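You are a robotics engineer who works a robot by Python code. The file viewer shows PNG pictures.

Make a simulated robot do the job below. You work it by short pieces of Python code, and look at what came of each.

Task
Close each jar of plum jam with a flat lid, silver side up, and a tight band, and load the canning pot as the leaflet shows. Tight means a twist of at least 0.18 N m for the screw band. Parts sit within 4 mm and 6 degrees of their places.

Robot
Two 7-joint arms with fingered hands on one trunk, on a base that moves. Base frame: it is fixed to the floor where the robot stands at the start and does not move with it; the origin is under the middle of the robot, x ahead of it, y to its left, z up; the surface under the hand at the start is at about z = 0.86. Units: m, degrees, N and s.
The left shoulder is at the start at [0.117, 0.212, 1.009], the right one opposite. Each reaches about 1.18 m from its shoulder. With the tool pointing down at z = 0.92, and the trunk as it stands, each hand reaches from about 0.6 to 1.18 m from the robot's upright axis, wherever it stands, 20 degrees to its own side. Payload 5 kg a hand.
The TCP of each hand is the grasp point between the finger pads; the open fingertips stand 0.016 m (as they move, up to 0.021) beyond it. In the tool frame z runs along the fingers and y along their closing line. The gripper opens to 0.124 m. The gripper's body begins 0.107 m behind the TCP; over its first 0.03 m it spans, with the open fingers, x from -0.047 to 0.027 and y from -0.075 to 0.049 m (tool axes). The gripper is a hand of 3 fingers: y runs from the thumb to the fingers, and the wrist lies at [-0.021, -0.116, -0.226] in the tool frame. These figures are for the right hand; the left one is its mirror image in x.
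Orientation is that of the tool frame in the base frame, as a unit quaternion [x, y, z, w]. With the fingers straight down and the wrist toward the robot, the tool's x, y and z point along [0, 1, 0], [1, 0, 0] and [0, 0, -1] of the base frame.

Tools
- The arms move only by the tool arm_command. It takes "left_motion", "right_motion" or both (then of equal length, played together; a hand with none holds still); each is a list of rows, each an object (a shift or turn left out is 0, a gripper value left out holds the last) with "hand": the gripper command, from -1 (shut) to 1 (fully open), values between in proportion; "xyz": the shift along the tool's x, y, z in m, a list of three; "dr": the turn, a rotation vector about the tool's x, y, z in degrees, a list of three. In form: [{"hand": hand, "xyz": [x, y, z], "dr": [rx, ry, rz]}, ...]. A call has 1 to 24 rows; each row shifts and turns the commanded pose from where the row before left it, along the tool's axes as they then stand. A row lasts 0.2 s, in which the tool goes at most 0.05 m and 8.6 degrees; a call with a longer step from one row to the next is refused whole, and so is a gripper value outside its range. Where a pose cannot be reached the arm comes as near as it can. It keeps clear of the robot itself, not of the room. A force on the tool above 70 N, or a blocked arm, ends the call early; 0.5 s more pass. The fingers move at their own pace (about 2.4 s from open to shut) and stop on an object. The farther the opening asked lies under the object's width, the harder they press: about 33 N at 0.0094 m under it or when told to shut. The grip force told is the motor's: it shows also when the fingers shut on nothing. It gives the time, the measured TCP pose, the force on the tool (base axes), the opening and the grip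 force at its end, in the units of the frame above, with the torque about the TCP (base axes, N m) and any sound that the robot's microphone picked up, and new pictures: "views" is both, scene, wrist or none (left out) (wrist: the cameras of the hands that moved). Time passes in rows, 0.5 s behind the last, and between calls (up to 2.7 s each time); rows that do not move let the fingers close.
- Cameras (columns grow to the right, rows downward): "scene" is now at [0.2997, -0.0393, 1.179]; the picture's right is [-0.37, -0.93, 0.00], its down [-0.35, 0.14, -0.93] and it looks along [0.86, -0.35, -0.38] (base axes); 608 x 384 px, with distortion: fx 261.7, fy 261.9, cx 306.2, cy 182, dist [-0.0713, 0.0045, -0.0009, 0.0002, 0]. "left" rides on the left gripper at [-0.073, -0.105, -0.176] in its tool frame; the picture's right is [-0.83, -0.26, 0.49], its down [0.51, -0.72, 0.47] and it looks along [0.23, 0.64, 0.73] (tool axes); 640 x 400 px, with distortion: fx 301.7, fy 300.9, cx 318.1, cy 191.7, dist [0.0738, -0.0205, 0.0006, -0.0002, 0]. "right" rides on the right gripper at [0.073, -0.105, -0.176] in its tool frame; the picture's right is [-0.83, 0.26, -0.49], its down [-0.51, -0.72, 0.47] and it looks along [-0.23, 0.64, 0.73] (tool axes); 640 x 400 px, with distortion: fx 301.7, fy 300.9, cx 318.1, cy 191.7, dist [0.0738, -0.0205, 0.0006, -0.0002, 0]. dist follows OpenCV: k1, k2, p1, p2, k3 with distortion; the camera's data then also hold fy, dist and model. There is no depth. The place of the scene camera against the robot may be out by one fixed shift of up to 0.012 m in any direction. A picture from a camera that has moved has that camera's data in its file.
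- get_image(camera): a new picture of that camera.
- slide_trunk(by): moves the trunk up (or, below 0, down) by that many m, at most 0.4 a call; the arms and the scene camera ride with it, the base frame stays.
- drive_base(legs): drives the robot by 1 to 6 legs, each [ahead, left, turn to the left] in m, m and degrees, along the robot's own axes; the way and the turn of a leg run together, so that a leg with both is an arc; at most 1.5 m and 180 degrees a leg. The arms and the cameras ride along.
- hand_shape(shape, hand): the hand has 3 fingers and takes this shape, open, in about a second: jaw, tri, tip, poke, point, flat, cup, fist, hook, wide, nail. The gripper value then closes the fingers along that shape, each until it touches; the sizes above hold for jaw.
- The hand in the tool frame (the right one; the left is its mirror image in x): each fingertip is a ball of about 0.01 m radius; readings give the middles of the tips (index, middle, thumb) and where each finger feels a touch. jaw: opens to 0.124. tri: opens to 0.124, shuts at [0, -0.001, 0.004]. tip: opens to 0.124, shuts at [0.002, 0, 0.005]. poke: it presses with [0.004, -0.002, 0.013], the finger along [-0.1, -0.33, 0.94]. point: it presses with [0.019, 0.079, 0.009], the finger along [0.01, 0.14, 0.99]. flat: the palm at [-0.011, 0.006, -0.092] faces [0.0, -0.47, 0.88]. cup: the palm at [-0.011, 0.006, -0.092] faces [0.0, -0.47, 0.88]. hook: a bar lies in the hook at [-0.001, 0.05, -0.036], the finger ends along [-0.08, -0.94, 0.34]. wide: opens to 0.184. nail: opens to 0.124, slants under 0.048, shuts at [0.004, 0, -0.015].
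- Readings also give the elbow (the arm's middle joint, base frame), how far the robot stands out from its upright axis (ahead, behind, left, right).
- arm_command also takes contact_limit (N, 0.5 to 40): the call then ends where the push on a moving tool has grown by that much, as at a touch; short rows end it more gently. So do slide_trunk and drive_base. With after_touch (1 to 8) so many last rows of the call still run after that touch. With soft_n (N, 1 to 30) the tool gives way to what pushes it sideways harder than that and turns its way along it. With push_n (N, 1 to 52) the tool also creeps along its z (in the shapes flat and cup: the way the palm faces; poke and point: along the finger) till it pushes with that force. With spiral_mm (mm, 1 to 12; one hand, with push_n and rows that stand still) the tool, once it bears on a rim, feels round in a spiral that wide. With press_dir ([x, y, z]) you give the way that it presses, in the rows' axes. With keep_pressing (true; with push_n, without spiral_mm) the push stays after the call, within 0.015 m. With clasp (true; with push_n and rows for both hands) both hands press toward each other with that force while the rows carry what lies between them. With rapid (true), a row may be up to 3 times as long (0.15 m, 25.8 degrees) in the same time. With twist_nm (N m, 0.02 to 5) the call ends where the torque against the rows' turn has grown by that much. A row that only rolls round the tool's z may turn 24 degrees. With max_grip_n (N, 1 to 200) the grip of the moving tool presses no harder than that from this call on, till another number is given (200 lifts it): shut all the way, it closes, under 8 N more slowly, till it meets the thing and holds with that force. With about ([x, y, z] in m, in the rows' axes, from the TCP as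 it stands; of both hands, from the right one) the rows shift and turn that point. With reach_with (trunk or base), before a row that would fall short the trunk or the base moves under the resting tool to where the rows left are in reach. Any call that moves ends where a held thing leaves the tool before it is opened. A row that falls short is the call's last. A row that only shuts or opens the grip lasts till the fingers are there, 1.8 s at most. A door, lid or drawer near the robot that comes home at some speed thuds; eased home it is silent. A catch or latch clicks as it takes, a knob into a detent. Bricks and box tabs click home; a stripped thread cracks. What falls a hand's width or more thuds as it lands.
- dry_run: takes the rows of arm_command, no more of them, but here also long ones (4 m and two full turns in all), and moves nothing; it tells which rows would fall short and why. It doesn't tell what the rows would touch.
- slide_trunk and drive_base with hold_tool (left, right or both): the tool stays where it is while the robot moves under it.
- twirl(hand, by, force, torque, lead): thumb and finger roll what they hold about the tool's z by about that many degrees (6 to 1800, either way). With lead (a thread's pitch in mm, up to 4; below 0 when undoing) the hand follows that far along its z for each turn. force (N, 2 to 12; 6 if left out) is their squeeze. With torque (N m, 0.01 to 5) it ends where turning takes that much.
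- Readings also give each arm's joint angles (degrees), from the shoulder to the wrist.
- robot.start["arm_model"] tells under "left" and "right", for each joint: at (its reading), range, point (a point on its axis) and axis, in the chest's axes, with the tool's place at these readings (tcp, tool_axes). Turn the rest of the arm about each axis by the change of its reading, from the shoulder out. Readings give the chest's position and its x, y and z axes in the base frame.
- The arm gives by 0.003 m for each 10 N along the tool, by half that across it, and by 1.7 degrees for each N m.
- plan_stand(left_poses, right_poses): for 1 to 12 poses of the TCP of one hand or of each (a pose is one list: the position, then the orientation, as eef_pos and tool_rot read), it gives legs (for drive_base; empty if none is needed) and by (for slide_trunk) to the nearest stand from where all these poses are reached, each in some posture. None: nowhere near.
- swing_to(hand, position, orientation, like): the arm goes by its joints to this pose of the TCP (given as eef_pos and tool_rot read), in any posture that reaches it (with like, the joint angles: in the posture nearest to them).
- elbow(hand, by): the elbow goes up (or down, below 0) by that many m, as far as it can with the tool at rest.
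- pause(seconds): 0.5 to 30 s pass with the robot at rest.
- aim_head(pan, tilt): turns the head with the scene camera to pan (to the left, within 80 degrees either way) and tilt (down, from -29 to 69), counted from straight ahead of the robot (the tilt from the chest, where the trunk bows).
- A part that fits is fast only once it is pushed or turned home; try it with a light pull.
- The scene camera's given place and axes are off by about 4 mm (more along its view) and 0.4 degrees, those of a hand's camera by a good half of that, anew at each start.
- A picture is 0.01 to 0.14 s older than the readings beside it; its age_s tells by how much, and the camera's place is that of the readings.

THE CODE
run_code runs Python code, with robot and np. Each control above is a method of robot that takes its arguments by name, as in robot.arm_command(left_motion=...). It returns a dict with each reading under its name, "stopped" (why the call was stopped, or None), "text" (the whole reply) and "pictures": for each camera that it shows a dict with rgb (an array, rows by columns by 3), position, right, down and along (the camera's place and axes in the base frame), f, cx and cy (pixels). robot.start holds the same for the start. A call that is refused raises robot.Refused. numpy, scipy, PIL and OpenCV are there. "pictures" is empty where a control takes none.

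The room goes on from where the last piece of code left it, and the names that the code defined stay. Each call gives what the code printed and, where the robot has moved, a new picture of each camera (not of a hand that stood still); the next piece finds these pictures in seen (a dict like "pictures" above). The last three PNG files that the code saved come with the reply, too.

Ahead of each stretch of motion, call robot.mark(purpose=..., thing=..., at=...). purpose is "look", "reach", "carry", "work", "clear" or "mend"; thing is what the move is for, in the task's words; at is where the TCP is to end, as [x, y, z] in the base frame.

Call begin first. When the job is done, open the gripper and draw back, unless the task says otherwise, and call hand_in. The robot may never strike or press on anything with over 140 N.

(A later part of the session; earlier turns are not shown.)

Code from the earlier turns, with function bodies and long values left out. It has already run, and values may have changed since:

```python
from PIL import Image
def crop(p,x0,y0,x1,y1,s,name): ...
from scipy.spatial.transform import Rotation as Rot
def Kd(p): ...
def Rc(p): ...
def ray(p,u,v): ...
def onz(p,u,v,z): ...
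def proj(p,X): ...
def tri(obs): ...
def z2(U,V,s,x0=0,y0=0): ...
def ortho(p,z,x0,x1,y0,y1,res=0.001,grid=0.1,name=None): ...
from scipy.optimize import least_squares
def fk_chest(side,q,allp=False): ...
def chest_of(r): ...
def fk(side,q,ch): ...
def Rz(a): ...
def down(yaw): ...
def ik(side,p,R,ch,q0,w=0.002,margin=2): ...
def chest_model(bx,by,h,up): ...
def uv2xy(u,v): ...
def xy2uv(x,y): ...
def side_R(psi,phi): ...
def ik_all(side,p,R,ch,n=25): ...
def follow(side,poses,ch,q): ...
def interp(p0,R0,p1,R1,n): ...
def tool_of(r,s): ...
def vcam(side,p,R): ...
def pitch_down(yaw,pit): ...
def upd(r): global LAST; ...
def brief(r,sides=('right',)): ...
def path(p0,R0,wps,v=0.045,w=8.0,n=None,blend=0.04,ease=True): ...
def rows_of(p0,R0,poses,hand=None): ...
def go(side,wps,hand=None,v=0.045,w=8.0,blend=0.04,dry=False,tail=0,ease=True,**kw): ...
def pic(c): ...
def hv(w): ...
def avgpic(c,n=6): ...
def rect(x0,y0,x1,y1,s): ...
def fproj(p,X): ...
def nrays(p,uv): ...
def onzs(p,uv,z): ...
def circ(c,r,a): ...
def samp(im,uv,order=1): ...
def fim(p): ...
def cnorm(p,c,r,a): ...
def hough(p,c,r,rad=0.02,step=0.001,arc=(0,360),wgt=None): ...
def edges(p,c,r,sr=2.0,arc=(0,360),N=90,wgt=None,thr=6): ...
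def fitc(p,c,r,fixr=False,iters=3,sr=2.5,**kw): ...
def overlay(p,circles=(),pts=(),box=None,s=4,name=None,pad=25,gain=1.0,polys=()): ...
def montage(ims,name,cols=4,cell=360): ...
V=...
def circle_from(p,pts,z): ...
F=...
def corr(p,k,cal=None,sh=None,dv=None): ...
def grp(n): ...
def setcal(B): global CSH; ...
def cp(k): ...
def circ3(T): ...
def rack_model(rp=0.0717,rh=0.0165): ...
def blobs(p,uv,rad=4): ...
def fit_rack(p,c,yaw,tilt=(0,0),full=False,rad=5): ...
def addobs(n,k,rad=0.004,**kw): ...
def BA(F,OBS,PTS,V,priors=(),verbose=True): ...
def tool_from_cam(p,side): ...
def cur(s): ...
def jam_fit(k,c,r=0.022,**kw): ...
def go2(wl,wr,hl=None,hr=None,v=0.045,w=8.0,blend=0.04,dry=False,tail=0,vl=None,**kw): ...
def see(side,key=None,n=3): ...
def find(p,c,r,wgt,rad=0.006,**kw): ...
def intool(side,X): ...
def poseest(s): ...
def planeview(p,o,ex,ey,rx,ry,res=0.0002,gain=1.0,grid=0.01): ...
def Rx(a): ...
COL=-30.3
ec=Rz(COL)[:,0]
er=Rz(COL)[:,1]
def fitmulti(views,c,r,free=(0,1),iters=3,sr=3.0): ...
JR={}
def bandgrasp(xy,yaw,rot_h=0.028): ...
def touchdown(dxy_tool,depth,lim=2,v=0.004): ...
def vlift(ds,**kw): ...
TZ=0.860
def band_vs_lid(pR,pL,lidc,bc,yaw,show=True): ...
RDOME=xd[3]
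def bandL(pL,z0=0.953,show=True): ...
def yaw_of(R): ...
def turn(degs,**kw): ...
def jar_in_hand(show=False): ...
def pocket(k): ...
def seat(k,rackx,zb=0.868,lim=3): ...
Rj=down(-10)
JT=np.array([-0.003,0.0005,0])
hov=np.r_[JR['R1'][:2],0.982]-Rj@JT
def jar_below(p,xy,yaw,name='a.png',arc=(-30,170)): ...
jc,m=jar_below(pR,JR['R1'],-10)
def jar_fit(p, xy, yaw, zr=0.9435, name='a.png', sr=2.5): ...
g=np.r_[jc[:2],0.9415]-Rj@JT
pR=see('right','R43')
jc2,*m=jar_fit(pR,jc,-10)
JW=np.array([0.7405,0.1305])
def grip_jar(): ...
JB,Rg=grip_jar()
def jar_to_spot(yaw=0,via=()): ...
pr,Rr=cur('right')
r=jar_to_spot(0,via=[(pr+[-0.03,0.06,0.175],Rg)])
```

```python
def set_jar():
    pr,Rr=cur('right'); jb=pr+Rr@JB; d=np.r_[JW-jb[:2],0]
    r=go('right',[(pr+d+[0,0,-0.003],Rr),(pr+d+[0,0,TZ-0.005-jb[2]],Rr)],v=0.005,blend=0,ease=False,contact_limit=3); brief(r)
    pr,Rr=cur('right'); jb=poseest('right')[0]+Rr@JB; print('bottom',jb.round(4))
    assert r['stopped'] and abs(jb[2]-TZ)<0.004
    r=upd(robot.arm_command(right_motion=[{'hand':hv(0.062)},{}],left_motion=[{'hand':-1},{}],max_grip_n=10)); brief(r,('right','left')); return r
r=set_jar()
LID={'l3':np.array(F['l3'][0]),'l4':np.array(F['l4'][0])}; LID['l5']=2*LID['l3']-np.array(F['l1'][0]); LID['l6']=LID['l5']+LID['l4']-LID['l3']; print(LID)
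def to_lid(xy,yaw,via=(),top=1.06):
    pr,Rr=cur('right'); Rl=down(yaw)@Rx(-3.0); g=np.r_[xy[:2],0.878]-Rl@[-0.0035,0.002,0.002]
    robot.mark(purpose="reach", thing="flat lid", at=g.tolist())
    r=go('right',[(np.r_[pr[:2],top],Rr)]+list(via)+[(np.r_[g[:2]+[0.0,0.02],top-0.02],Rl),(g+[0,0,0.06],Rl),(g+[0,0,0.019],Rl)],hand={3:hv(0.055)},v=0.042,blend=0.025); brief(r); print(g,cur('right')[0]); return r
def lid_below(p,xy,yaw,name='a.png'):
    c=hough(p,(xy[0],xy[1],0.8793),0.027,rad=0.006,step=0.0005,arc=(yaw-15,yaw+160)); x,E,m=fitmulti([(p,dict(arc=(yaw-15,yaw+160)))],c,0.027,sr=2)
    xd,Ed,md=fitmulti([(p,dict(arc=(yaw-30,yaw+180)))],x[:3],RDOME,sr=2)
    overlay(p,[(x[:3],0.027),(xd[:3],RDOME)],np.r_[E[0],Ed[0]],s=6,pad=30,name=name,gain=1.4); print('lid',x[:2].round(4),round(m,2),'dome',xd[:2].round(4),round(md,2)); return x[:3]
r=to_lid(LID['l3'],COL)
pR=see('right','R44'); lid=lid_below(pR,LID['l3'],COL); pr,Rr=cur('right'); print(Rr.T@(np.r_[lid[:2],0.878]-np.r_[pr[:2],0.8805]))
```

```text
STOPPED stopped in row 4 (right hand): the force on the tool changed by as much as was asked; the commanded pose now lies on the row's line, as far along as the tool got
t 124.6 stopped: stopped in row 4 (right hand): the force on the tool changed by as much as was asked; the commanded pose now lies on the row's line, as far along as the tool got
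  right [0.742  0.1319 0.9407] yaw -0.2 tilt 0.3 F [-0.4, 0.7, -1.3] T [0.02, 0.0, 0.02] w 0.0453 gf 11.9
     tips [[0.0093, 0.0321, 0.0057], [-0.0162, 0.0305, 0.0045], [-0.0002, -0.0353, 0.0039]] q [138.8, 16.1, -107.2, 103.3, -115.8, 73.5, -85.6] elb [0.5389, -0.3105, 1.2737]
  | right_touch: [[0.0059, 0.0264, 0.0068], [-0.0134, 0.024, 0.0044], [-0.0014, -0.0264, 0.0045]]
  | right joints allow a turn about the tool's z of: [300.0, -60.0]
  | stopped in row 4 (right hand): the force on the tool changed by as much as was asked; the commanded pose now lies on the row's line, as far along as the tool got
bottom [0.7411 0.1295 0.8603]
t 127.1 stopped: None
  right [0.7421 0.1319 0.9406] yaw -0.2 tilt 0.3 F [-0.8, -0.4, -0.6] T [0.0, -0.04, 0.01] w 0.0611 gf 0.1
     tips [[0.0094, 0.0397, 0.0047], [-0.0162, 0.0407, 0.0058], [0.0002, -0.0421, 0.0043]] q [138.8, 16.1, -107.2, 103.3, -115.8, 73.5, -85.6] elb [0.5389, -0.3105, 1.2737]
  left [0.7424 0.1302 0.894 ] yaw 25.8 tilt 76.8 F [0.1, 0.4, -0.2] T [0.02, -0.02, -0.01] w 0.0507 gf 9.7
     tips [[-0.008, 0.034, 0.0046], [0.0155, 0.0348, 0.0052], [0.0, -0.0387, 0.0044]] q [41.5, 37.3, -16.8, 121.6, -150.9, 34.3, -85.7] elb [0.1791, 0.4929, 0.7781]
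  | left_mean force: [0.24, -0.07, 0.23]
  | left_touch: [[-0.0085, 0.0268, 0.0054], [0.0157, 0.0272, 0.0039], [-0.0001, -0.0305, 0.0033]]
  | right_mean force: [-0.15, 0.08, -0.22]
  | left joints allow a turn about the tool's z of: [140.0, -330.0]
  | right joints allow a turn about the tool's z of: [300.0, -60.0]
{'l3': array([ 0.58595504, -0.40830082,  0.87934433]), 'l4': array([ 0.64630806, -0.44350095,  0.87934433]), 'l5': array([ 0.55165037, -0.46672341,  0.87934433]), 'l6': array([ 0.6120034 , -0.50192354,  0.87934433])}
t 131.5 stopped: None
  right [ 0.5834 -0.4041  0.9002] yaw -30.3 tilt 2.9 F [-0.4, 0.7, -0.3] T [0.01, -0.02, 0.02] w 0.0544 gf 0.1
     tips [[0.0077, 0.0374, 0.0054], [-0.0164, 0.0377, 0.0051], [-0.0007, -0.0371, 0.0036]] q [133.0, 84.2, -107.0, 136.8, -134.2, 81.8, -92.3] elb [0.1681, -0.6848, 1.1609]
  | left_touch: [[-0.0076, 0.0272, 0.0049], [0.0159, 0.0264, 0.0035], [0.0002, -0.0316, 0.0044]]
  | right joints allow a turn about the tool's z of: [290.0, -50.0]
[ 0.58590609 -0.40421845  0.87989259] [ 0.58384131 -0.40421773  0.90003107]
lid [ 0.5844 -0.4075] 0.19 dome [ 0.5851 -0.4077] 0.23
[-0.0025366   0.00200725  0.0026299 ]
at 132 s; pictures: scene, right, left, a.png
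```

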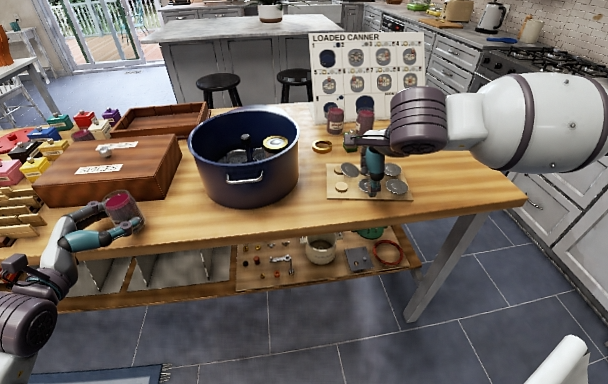

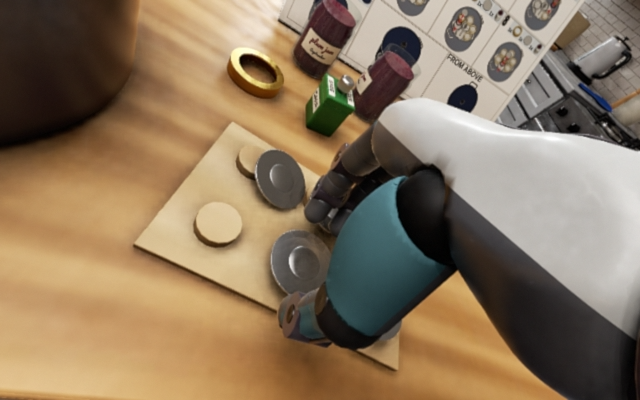

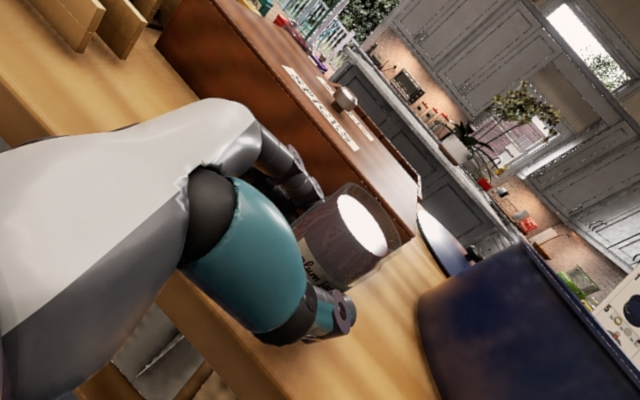

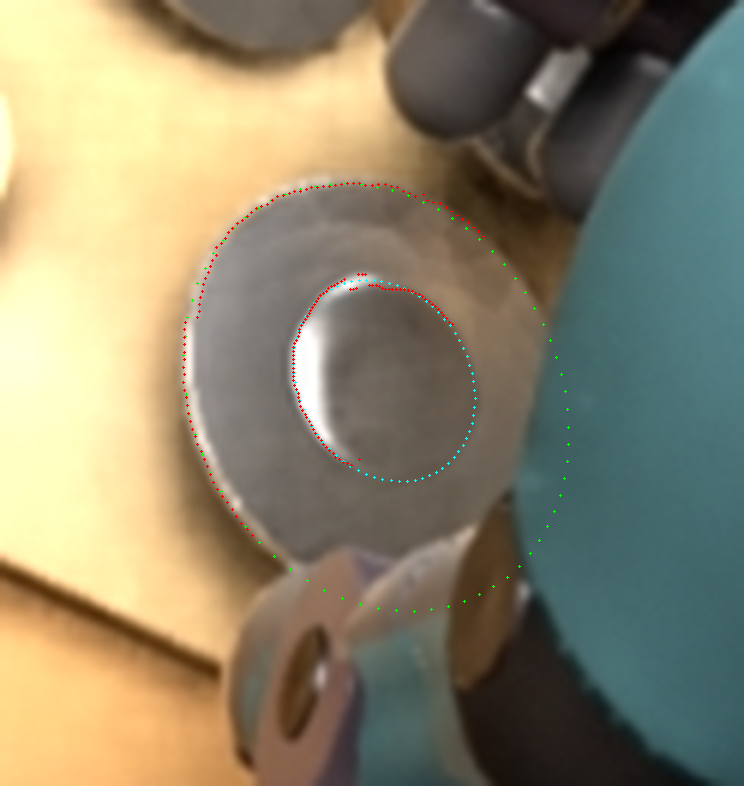

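```python
def pinch_lid(lid,want=(-0.0033,0.002)):
    pr,Rr=cur('right'); lt=Rr.T@(np.r_[lid[:2],0.878]-np.r_[pr[:2],0.8805]); d=lt[:2]-np.array(want); d[np.abs(d)<0.0006]=0
    r=touchdown(d,pr[2]-0.876); brief(r); z=poseest('right')[0][2]; print('z',z)
    assert r['stopped'] and z<0.8825
    r=upd(robot.arm_command(right_motion=[{'hand':hv(0.042)},{},{}],max_grip_n=2)); brief(r)
    crop(see('right'),230,170,390,340,5,'a.png'); return r
r=pinch_lid(lid)
```

```text
STOPPED stopped in row 7 (right hand): the force on the tool changed by as much as was asked; the commanded pose now lies on the row's line, as far along as the tool got
t 133.7 stopped: stopped in row 7 (right hand): the force on the tool changed by as much as was asked; the commanded pose now lies on the row's line, as far along as the tool got
  right [ 0.585  -0.4039  0.8811] yaw -30.3 tilt 3.2 F [0.4, 0.1, -0.1] T [-0.01, -0.01, 0.01] w 0.0544 gf 0.1
     tips [[0.0077, 0.0374, 0.0054], [-0.0164, 0.0377, 0.0051], [0.0005, -0.039, 0.0042]] q [130.6, 83.7, -107.7, 136.4, -136.9, 80.4, -90.6] elb [0.1725, -0.6847, 1.1596]
  | left_touch: [[-0.0075, 0.0276, 0.0055], [0.0159, 0.0266, 0.0041], [0.0, -0.0313, 0.0036]]
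  | right_touch: [[0.0131, 0.0398, 0.0153], -, -]
  | right joints allow a turn about the tool's z of: [290.0, -60.0]
  | stopped in row 7 (right hand): the force on the tool changed by as much as was asked; the commanded pose now lies on the row's line, as far along as the tool got
z 0.8806718658743583
t 134.7 stopped: None
  right [ 0.5849 -0.4038  0.8814] yaw -30.3 tilt 3.0 F [-0.5, 0.5, 1.4] T [0.02, 0.04, 0.0] w 0.0486 gf 1.8
     tips [[0.0083, 0.0333, 0.0046], [-0.0164, 0.0335, 0.0042], [-0.0003, -0.0357, 0.0043]] q [130.6, 83.7, -107.7, 136.4, -136.7, 80.5, -90.6] elb [0.1735, -0.6856, 1.1597]
  | left_mean force: [-0.16, -0.3, -0.15]
  | left_touch: [[-0.0074, 0.0273, 0.0053], [0.0167, 0.0274, 0.0036], [0.0004, -0.0308, 0.0033]]
  | right_mean force: [-0.61, 0.08, 1.23]
  | right_touch: [[0.0069, 0.0252, 0.0029], [-0.0137, 0.0247, 0.0031], [-0.0013, -0.0304, 0.0038]]
  | right joints allow a turn about the tool's z of: [290.0, -60.0]
at 135 s; pictures: scene, right, a.png
```

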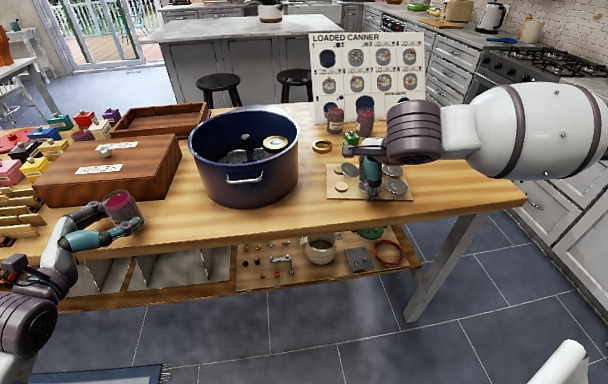

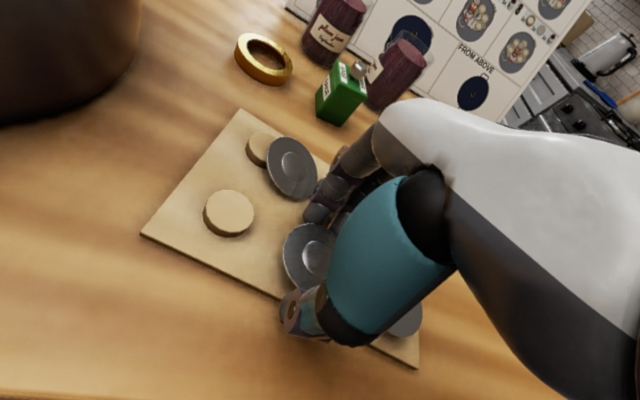

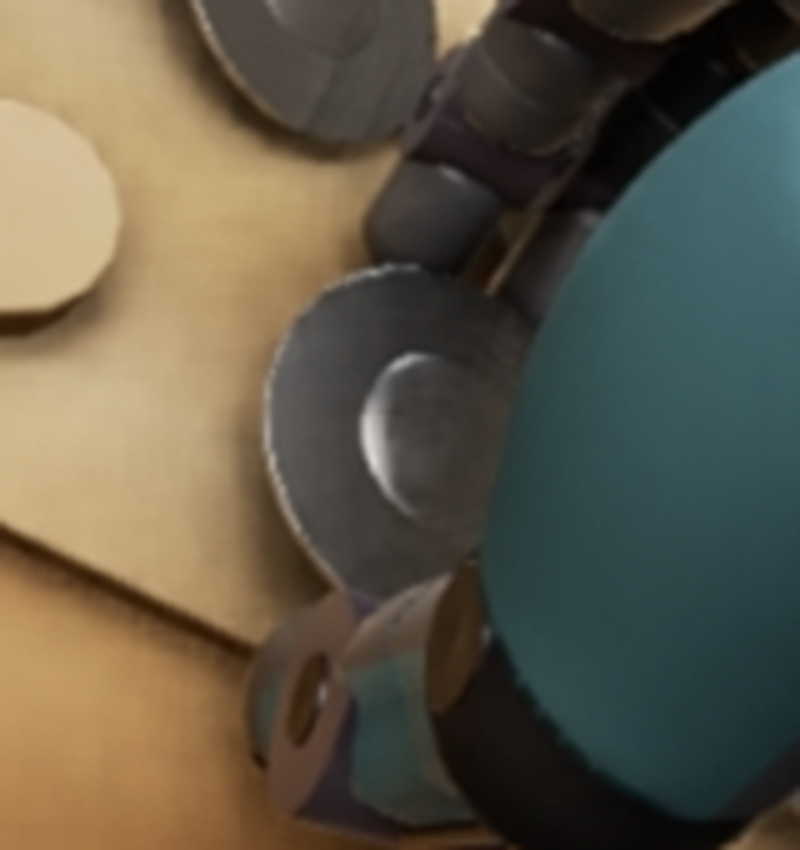

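```python
def go_pre(pre,wps,v=0.042,w=8.0,blend=0.03,hand=None,**kw):
    p0,R0=cur('right'); poses=[]; p=p0.copy()
    for d_ in pre: p=p+[0,0,d_]; poses.append((p.copy(),R0))
    rest=path(p,R0,wps,v,w,blend=blend); rows=rows_of(p0,R0,poses+rest,hand); print(len(rows),'rows')
    while rows:
        r=upd(robot.arm_command(right_motion=rows[:24],**kw)); rows=rows[24:]
        if r['stopped']: print('STOPPED',r['stopped']); break
    return r
LIDT=np.array([-0.004,0.0005,0.001])
def lid_to_jar(yaw=3,mid=None,v=0.048,turn=None):
    pr,Rr=cur('right'); dy=turn if turn is not None else yaw-yaw_of(Rr); Rw=Rz(dy)@Rr; hov=np.r_[JW,0.975]-Rw@LIDT
    robot.mark(purpose="carry", thing="flat lid", at=(hov-[0,0,0.03]).tolist())
    r=go_pre((0.003,0.006,0.008),[(pr+[0,0.0,0.13],Rz(0.1*dy)@Rr),(np.array(mid or [0.66,-0.19,1.055]),Rz(0.5*dy)@Rr),(hov+[-0.005,-0.03,0.065],Rw),(hov+[0,0,0.035],Rw),(hov,Rw)],v=v,blend=0.03); brief(r); return r
def lid_vs_jar():
    p=see('right'); pl_=see('left'); pr,Rr=cur('right'); yw=yaw_of(Rr); dz=pr[2]-poseest('right')[0][2]
    xl,El,m=fitmulti([(p,dict(arc=(yw-12,yw+150),wgt=(-1,-1,-1)))],pr+Rr@LIDT,0.027); lt=intool('right',xl[:3])
    xi,Ei,mi=fitmulti([(p,dict(arc=(yw+50,yw+172),wgt=(0.2,1,1)))],(*JW,0.9435+dz),0.024,sr=5)
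    cl,r_,e,ml=find(pl_,(*JW,0.9363),0.0242,(-1,0,-0.5))
    print('lid',xl[:3].round(4),round(m,2),'in tool',lt.round(4),'| mouth',xi[:3].round(4),round(mi,2),len(Ei[0]),'| left jam',cl.round(4),round(ml,2))
    a=overlay(p,[(xl[:3],0.027),(xi[:3],0.024),((*xi[:2],0.861),0.029)],np.r_[El[0],Ei[0]],s=6,pad=10,gain=1.4)
    b=overlay(pl_,[(xl[:3],0.027),((*xi[:2],0.9353),0.024),(xi[:3],0.0265)],s=6,pad=20,gain=1.2); montage([a,b],'a.png',2,700)
    return xl[:3],xi[:3]
r=lid_to_jar()
if not r['stopped']: lc,mouth=lid_vs_jar()
```

```text
19 rows
STOPPED stopped in row 5 (right hand): the held thing left the tool; the commanded pose is now the measured one
t 135.9 stopped: stopped in row 5 (right hand): the held thing left the tool; the commanded pose is now the measured one
  right [ 0.5862 -0.4043  0.9003] yaw -30.2 tilt 3.0 F [0.9, -0.1, 0.1] T [0.05, 0.01, 0.0] w 0.0454 gf 1.9
     tips [[0.0084, 0.032, 0.0042], [-0.016, 0.0311, 0.0038], [-0.0002, -0.0329, 0.0028]] q [130.6, 84.2, -104.5, 136.6, -134.4, 81.7, -92.6] elb [0.1677, -0.6831, 1.1626]
  | left_touch: [[-0.0078, 0.0279, 0.0044], [0.0156, 0.0269, 0.0042], [0.0, -0.031, 0.0037]]
  | right joints allow a turn about the tool's z of: [290.0, -50.0]
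  | stopped in row 5 (right hand): the held thing left the tool; the commanded pose is now the measured one
at 136 s; pictures: scene, right
```

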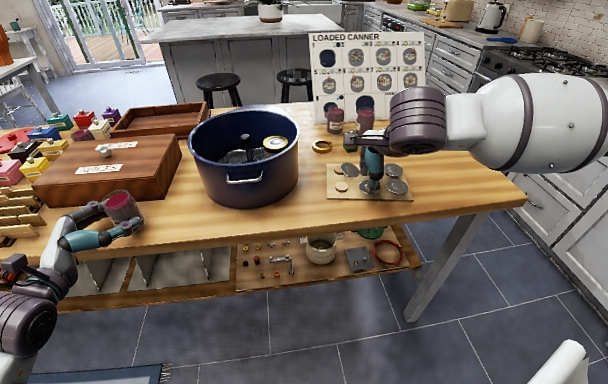

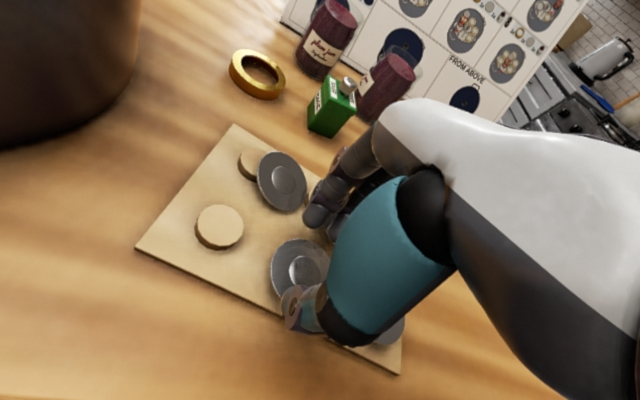

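```python
pR=see('right','R45'); lid2=lid_below(pR,lid[:2]+np.array([-0.003,0.002]),COL,name='b.png'); print('moved in tool axes',(cur('right')[1].T@(lid2-lid)).round(4))
a=np.array(crop(V['R22'],260,190,360,345,5,'a.png')); b=np.array(crop(V['R23'],260,190,360,345,5,'a.png')); c=np.array(crop(V['R45'],260,190,360,345,5,'a.png')); montage([a,b,c],'a.png',3,520)
```

```text
lid [ 0.5817 -0.4069] 0.37 dome [ 0.5821 -0.4061] 0.25
moved in tool axes [-0.0008 -0.0027 -0.0001]
at 136 s; pictures: b.png, a.png
```

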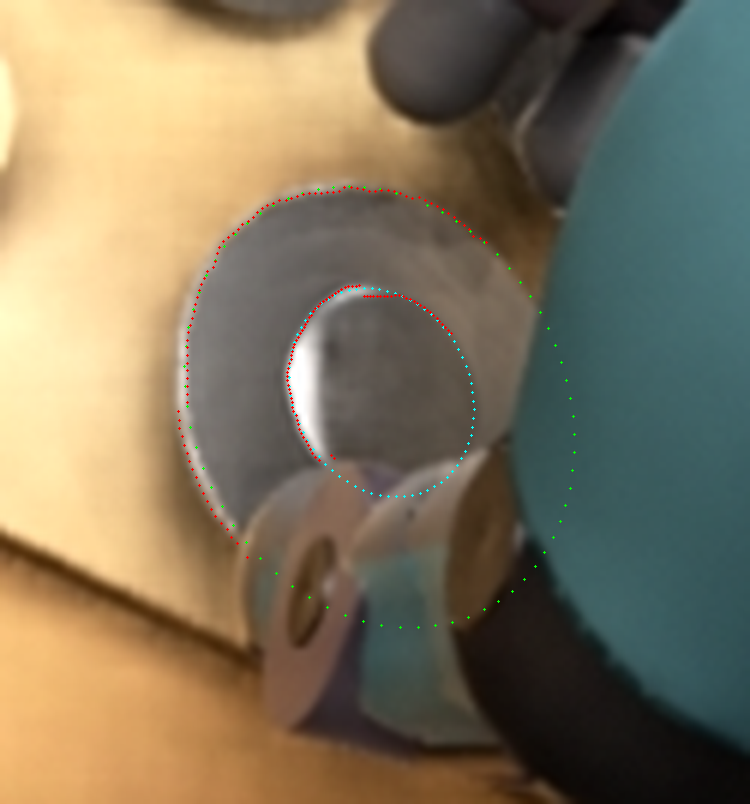

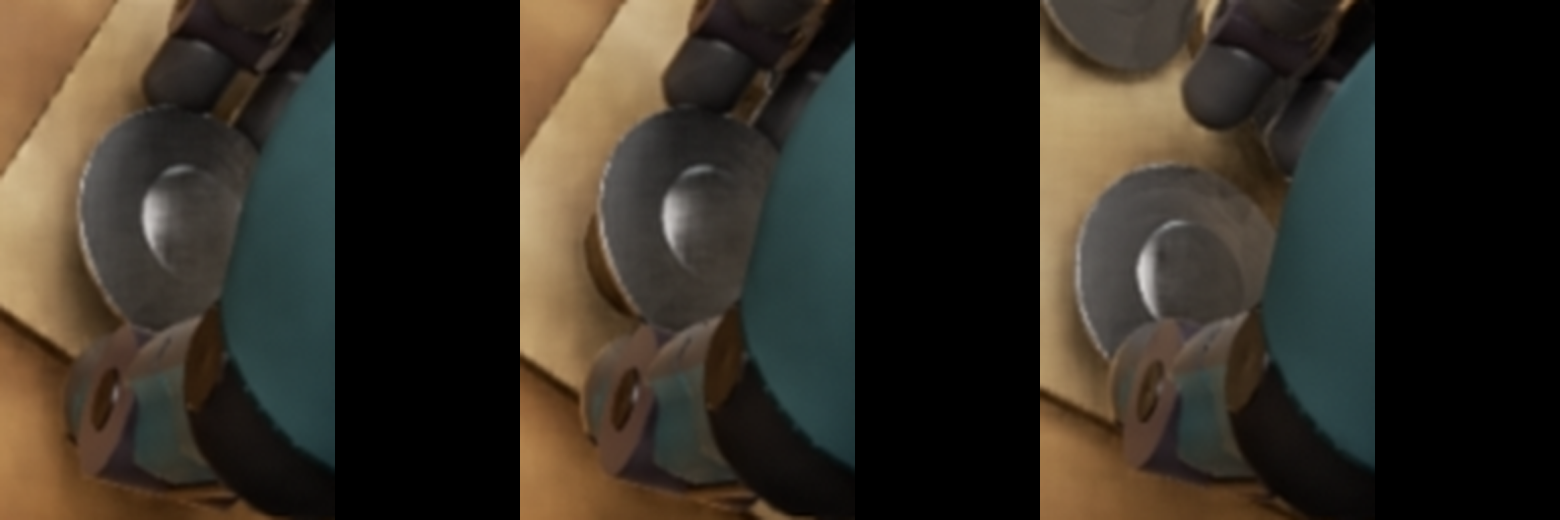

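```python
robot.mark(purpose="mend", thing="flat lid (stayed on its post)", at=[0.582,-0.403,0.881])
def pinch_lid(lid,want=(-0.0033,0.002),pre_open=None):
    pr,Rr=cur('right'); lt=Rr.T@(np.r_[lid[:2],0.878]-np.r_[pr[:2],0.8805]); d=lt[:2]-np.array(want); d[np.abs(d)<0.0006]=0
    t=pr+Rr@np.r_[d,0]; t[2]=pr[2]
    r=go('right',[(t+[0,0,-0.003],Rr),(np.r_[t[:2],0.876],Rr)],v=0.004,blend=0,ease=False,contact_limit=2,hand=pre_open); brief(r); z=poseest('right')[0][2]; print('z',z)
    assert r['stopped'] and z<0.8825
    r=upd(robot.arm_command(right_motion=[{'xyz':[0,0,-0.0008],'hand':hv(0.042)},{},{},{},{}],max_grip_n=3)); brief(r)
    crop(see('right'),230,170,390,340,5,'a.png'); return r
lid=(lid2+np.array([0.5821,-0.4061,0.8793]))/2
r=pinch_lid(lid,pre_open=hv(0.055))
```

```text
STOPPED stopped in row 8 (right hand): the force on the tool changed by as much as was asked; the commanded pose now lies on the row's line, as far along as the tool got
t 138.2 stopped: stopped in row 8 (right hand): the force on the tool changed by as much as was asked; the commanded pose now lies on the row's line, as far along as the tool got
  right [ 0.5789 -0.4046  0.8799] yaw -30.2 tilt 3.1 F [-0.9, 0.1, -0.1] T [0.0, -0.02, -0.01] w 0.0551 gf 0.0
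     tips [[0.0079, 0.0383, 0.0053], [-0.0162, 0.0371, 0.0046], [0.0, -0.038, 0.0036]] q [128.1, 84.6, -105.2, 137.1, -137.2, 80.5, -91.0] elb [0.1686, -0.6849, 1.158]
  | left_touch: [[-0.0078, 0.0275, 0.0048], [0.0159, 0.0269, 0.0035], [-0.0003, -0.0303, 0.0035]]
  | right_touch: [[0.0128, 0.0399, 0.0164], -, -]
  | right joints allow a turn about the tool's z of: [290.0, -60.0]
  | stopped in row 8 (right hand): the force on the tool changed by as much as was asked; the commanded pose now lies on the row's line, as far along as the tool got
z 0.8800213454625196
t 139.9 stopped: None
  right [ 0.5797 -0.4027  0.8805] yaw -30.2 tilt 3.0 F [1.3, -0.2, 0.0] T [-0.02, -0.02, -0.01] w 0.0398 gf 1.4
     tips [[0.0083, 0.0305, 0.0057], [-0.016, 0.0313, 0.0049], [-0.0005, -0.0303, 0.0043]] q [128.2, 84.5, -105.1, 137.2, -137.0, 80.7, -91.0] elb [0.1651, -0.6849, 1.1591]
  | left_mean force: [0.12, 0.12, 0.08]
  | left_touch: [[-0.0076, 0.0266, 0.0046], [0.0158, 0.0269, 0.0037], [-0.0003, -0.0307, 0.0039]]
  | right_mean force: [0.35, -0.08, -0.08]
  | right_touch: [[0.0046, 0.0222, 0.0066], -, [-0.0002, -0.0268, 0.0101]]
  | right joints allow a turn about the tool's z of: [290.0, -60.0]
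at 140 s; pictures: scene, right, a.png
```

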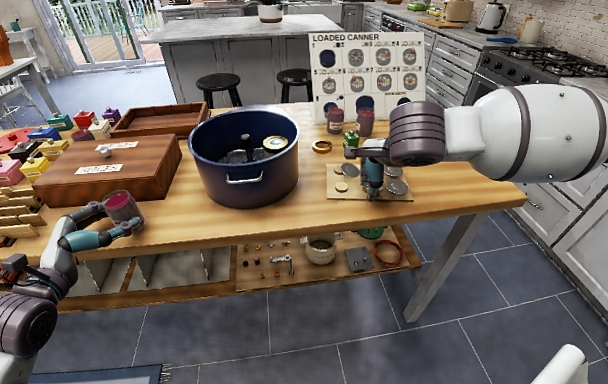

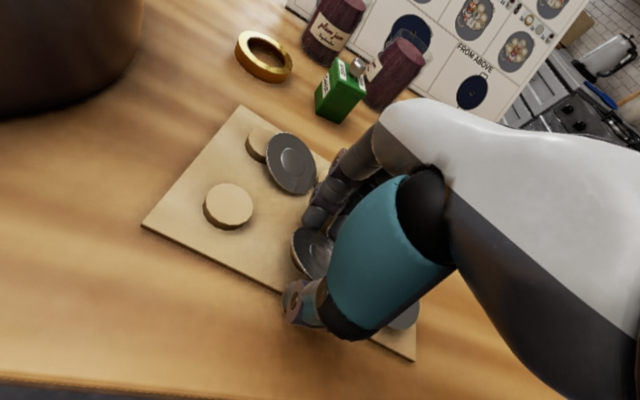

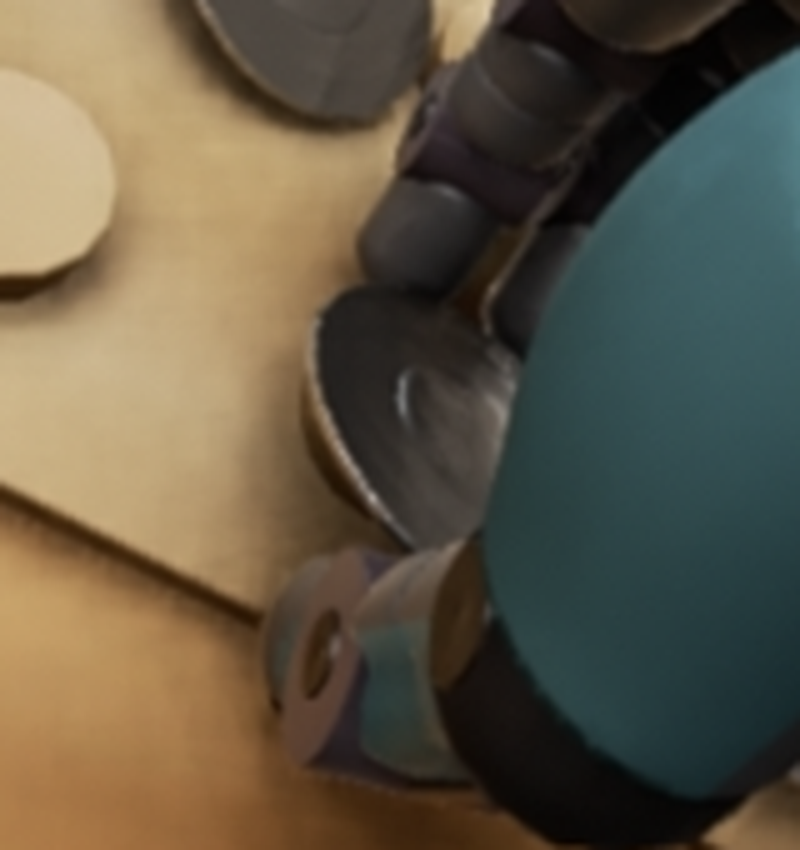

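```python
pR=see('right','R46',n=6); pc_=see('scene','C46',n=6)
def circ3d(c,r,tx,ty,a):
    R_=Rot.from_rotvec([tx,ty,0]).as_matrix(); return np.array(c)+np.c_[r*np.cos(a),r*np.sin(a),0*a]@R_.T
def fit3d(obs,x0,r=0.027,prior=None):
    a=np.linspace(0,2*np.pi,720,endpoint=False)
    def f(x):
        out=[]
        for p,pts in obs:
            uv=fproj(p,circ3d(x[:3],r,x[3],x[4],a)); t=np.roll(uv,-1,0)-np.roll(uv,1,0); n=np.c_[t[:,1],-t[:,0]]/np.linalg.norm(t,axis=1)[:,None]
            k=np.linalg.norm(pts[:,None]-uv[None],axis=2).argmin(1); out.append(((pts-uv[k])*n[k]).sum(1))
        if prior: out.append(prior(x))
        return np.concatenate(out)
    s=least_squares(f,x0,x_scale=[1e-3]*3+[0.03]*2); return s.x,float(np.sqrt(np.mean(s.fun**2)))
a=np.array(crop(pR,270,205,350,295,9,'a.png')); b=np.array(crop(pR,240,110,330,210,8,'a.png'))
a=np.clip(a*1.7,0,255).astype(np.uint8); b=np.clip(b*1.3,0,255).astype(np.uint8)
M=np.zeros((810,1440,3),np.uint8); M[:810,:720]=a; M[:800,720:]=b; Image.fromarray(M).save('a.png')
crop(pc_,325,150,420,210,12,'b.png');
```

```text
at 140 s; pictures: a.png, b.png
```

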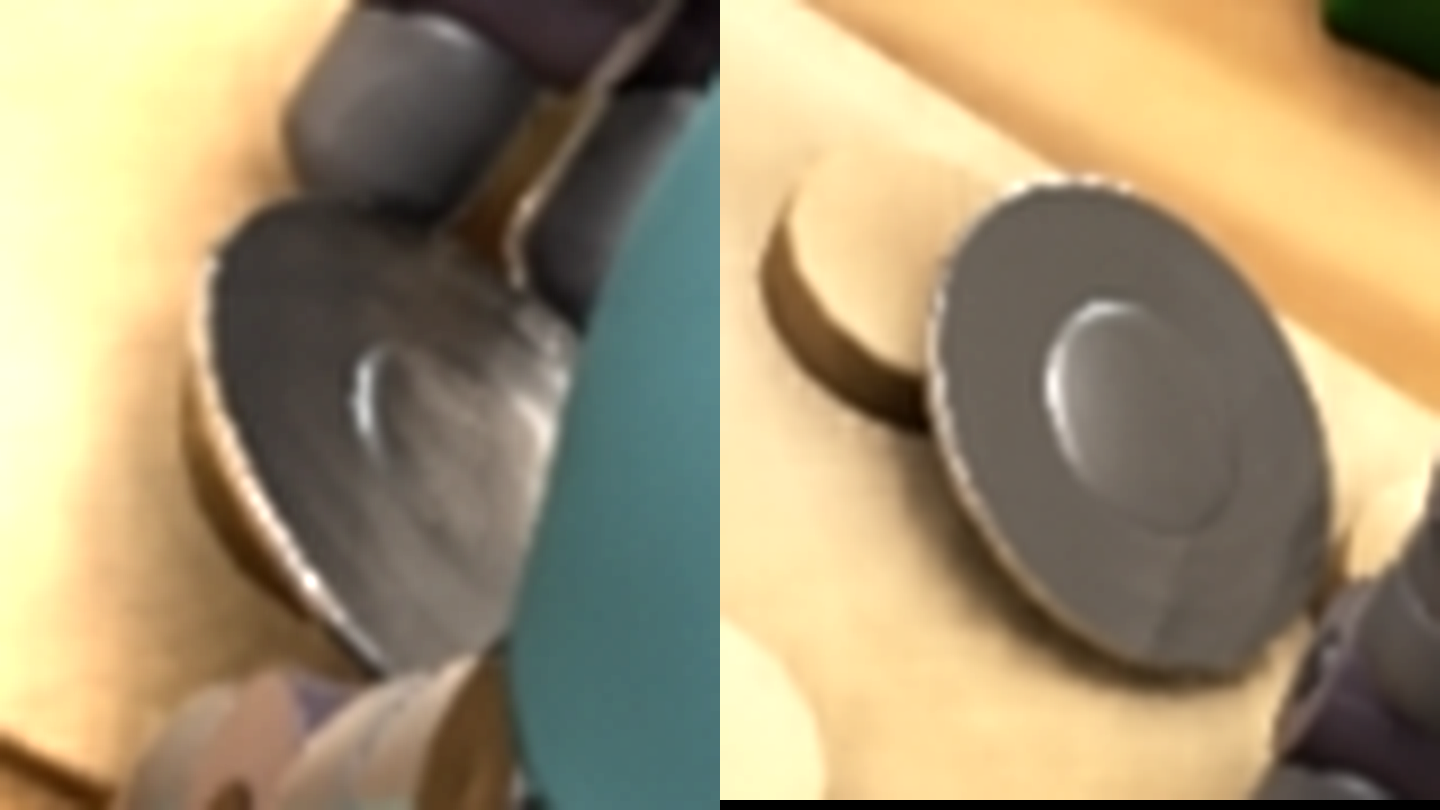

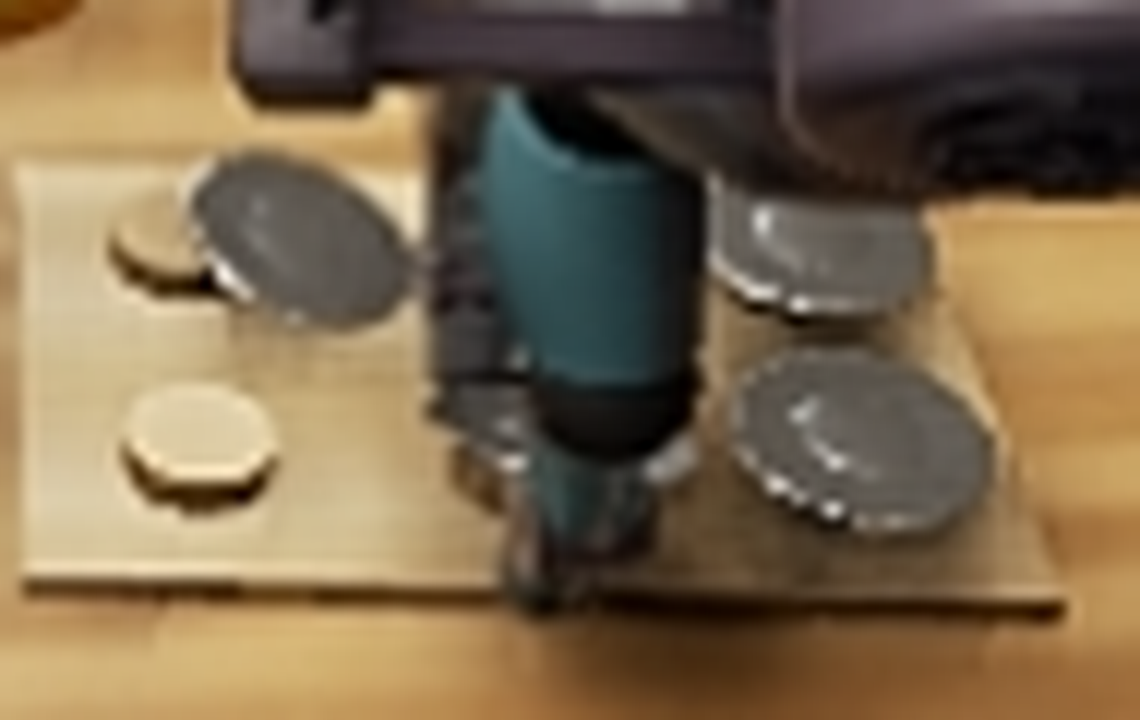

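```python
p3=np.array([z2(a,b,9,270,205) for a,b in [(290,200),(235,228),(208,275),(200,340),(215,410),(255,500),(310,580),(370,660),(520,290),(570,335),(440,235)]])
p2=np.array([z2(a-720,b,8,240,110) for a,b in [(1090,174),(1000,195),(945,265),(928,350),(945,450),(1000,545),(1080,630),(1190,672),(1290,615),(1332,510),(1305,370),(1230,255),(1160,195)]])
c2=np.array([z2(a,b,12,325,150) for a,b in [(250,150),(195,180),(188,225),(225,285),(300,325),(380,320),(412,270),(380,205),(320,165)]])
def desc(x):
    R_=Rot.from_rotvec([x[3],x[4],0]).as_matrix(); n=R_[:,2]; tilt=np.degrees(np.arccos(n[2])); return 'centre',x[:3].round(4),'tilt %.1f downhill heading %.1f'%(tilt,np.degrees(np.arctan2(n[1],n[0]))),'low z %.4f high z %.4f'%(x[2]-0.027*np.sin(np.radians(tilt)),x[2]+0.027*np.sin(np.radians(tilt)))
x2,e=fit3d([(pR,p2),(pc_,c2)],[0.664,-0.407,0.875,0.3,0]); print(desc(x2),e,'col,row from post',(x2[:3]-F['l2'][0])@ec,(x2[:3]-F['l2'][0])@er)
x3,e=fit3d([(pR,p3)],[0.577,-0.412,0.878,0.35,-0.1]); print(desc(x3),e,'col,row from post',(x3[:3]-F['l3'][0])@ec,(x3[:3]-F['l3'][0])@er,intool('right',x3[:3]))
a=np.linspace(0,2*np.pi,60)
im=overlay(pR,[((*F['l3'][0][:2],0.8765),0.015),((*F['l1'][0][:2],0.8765),0.015),((*F['l1'][0][:2],0.866),0.015)],polys=[circ3d(x3[:3],0.027,x3[3],x3[4],a),circ3d(x2[:3],0.027,x2[3],x2[4],a)],s=6,box=(190,115,380,310),gain=1.4,name='a.png')
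```

```text
('centre', array([ 0.6645, -0.4061,  0.8762]), 'tilt 18.5 downhill heading -142.7', 'low z 0.8677 high z 0.8848') 0.33246118317293044 col,row from post -0.0031450736616270365 -0.026281713405949893
('centre', array([ 0.5765, -0.4074,  0.8861]), 'tilt 21.8 downhill heading -45.8', 'low z 0.8761 high z 0.8961') 0.18308730593441264 col,row from post -0.008602706949132672 -0.003956915584770434 [-0.00553863 -0.00164385 -0.00422003]
at 140 s; pictures: a.png
```

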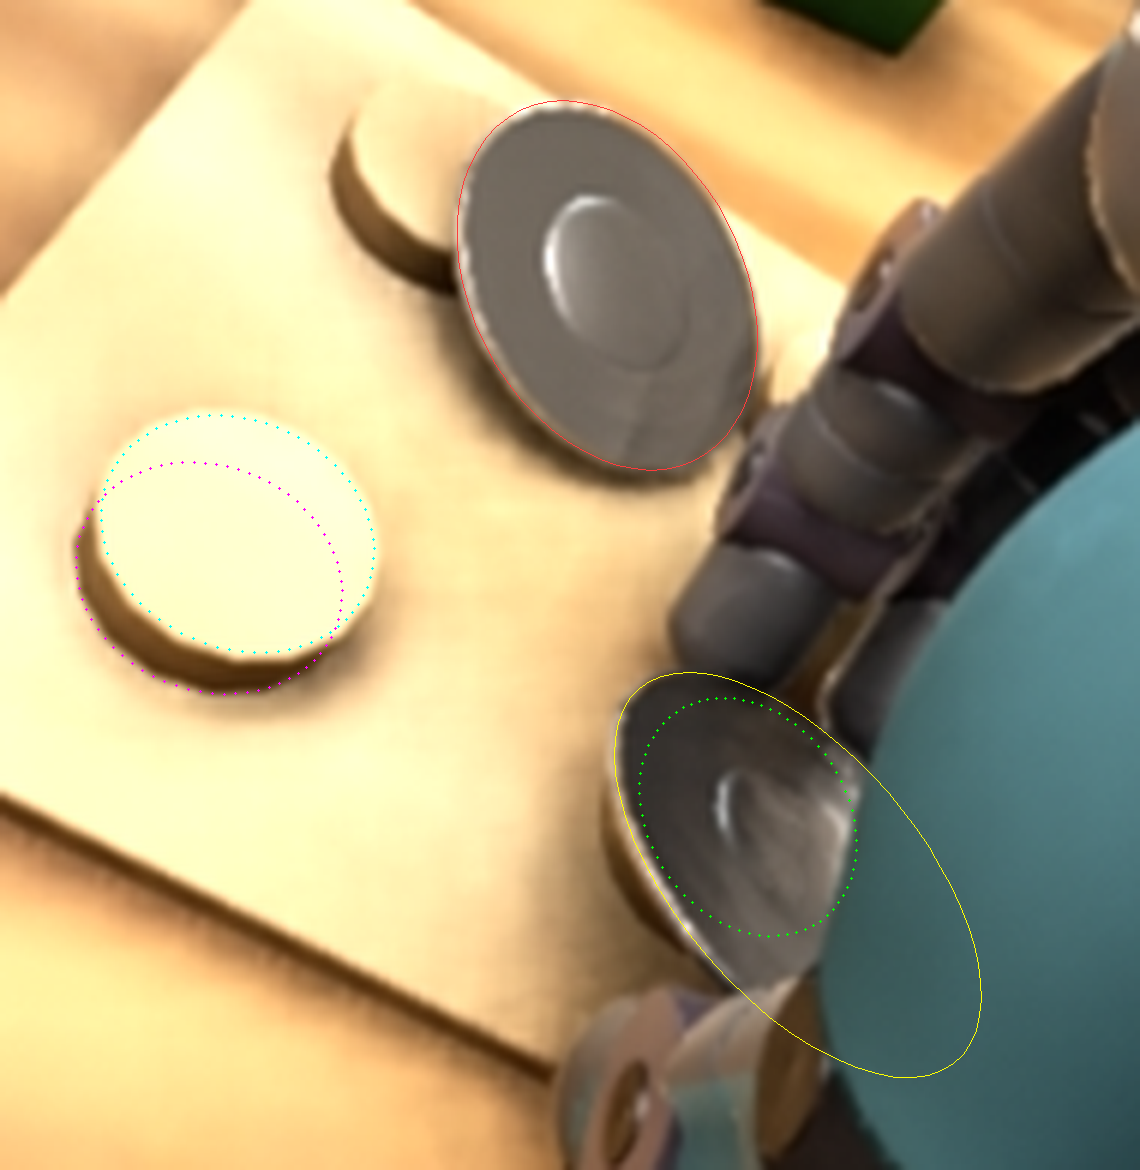

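```python
rows=[{'xyz':[0,0.0013,-0.0003],'hand':hv(w_)} for w_ in (0.0455,0.049,0.0525,0.056)]
r=upd(robot.arm_command(right_motion=rows)); brief(r)
pR=see('right','R47'); pr,Rr=cur('right'); lid=lid_below(pR,(pr+Rr@[-0.004,0,0])[:2],COL); print(intool('right',lid),(lid-F['l3'][0])@ec,(lid-F['l3'][0])@er)
```

```text
t 141.2 stopped: None
  right [ 0.5843 -0.4063  0.8827] yaw -30.2 tilt 3.0 F [-0.8, 0.9, 0.2] T [0.02, 0.0, -0.01] w 0.0544 gf 0.1
     tips [[0.0084, 0.0374, 0.0049], [-0.0164, 0.0373, 0.0051], [-0.0006, -0.0385, 0.0042]] q [128.1, 84.3, -104.7, 136.4, -136.6, 80.4, -91.5] elb [0.1686, -0.6857, 1.1604]
  | left_touch: [[-0.0081, 0.0262, 0.0048], [0.0153, 0.0265, 0.0031], [-0.0001, -0.0311, 0.0036]]
  | right joints allow a turn about the tool's z of: [290.0, -50.0]
lid [ 0.5818 -0.4136] 0.83 dome [ 0.5822 -0.4122] 0.35
[-0.00855433  0.00119504  0.00330822] -0.0009333455868484907 -0.006636632643425306
at 141 s; pictures: scene, right, a.png
```

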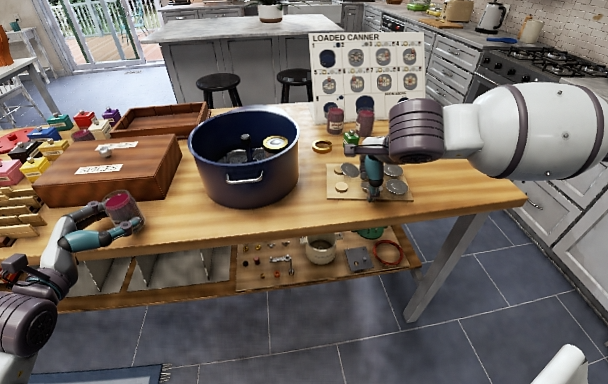

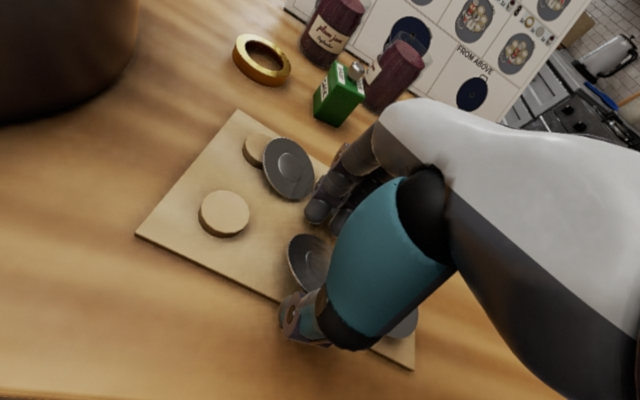

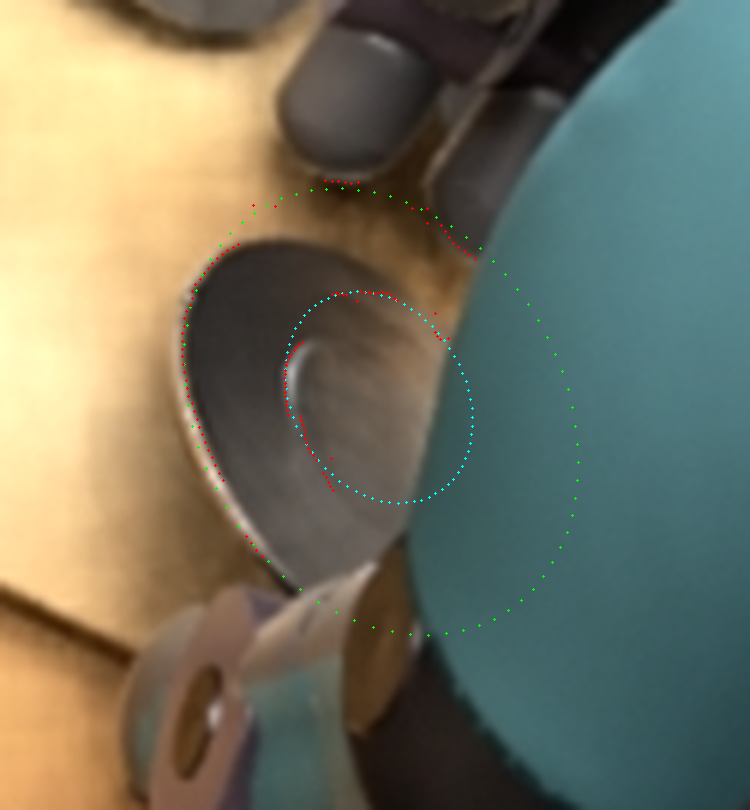

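```python
import inspect
from PIL import Image
p=see('right','R48')
Image.fromarray(np.clip(p['rgb'],0,255).astype(np.uint8)).resize((1280,800),Image.LANCZOS).save('a.png')
pc=see('scene','C48') if False else None
import dis
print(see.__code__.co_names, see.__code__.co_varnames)
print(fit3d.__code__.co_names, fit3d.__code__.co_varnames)
print(cur('right'))
c=avgpic('scene')
print(c.keys())
Image.fromarray(np.clip(c['rgb'],0,255).astype(np.uint8)).resize((1216,768),Image.LANCZOS).save('b.png')
```

```text
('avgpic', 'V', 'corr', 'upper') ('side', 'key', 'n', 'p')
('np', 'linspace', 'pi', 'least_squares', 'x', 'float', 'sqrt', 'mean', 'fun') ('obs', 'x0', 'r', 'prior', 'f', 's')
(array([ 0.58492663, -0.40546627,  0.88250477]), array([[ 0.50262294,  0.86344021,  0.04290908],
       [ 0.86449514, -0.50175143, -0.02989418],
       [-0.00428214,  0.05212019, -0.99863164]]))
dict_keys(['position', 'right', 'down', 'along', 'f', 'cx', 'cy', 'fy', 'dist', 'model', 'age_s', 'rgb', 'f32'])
at 141 s; pictures: a.png, b.png
```

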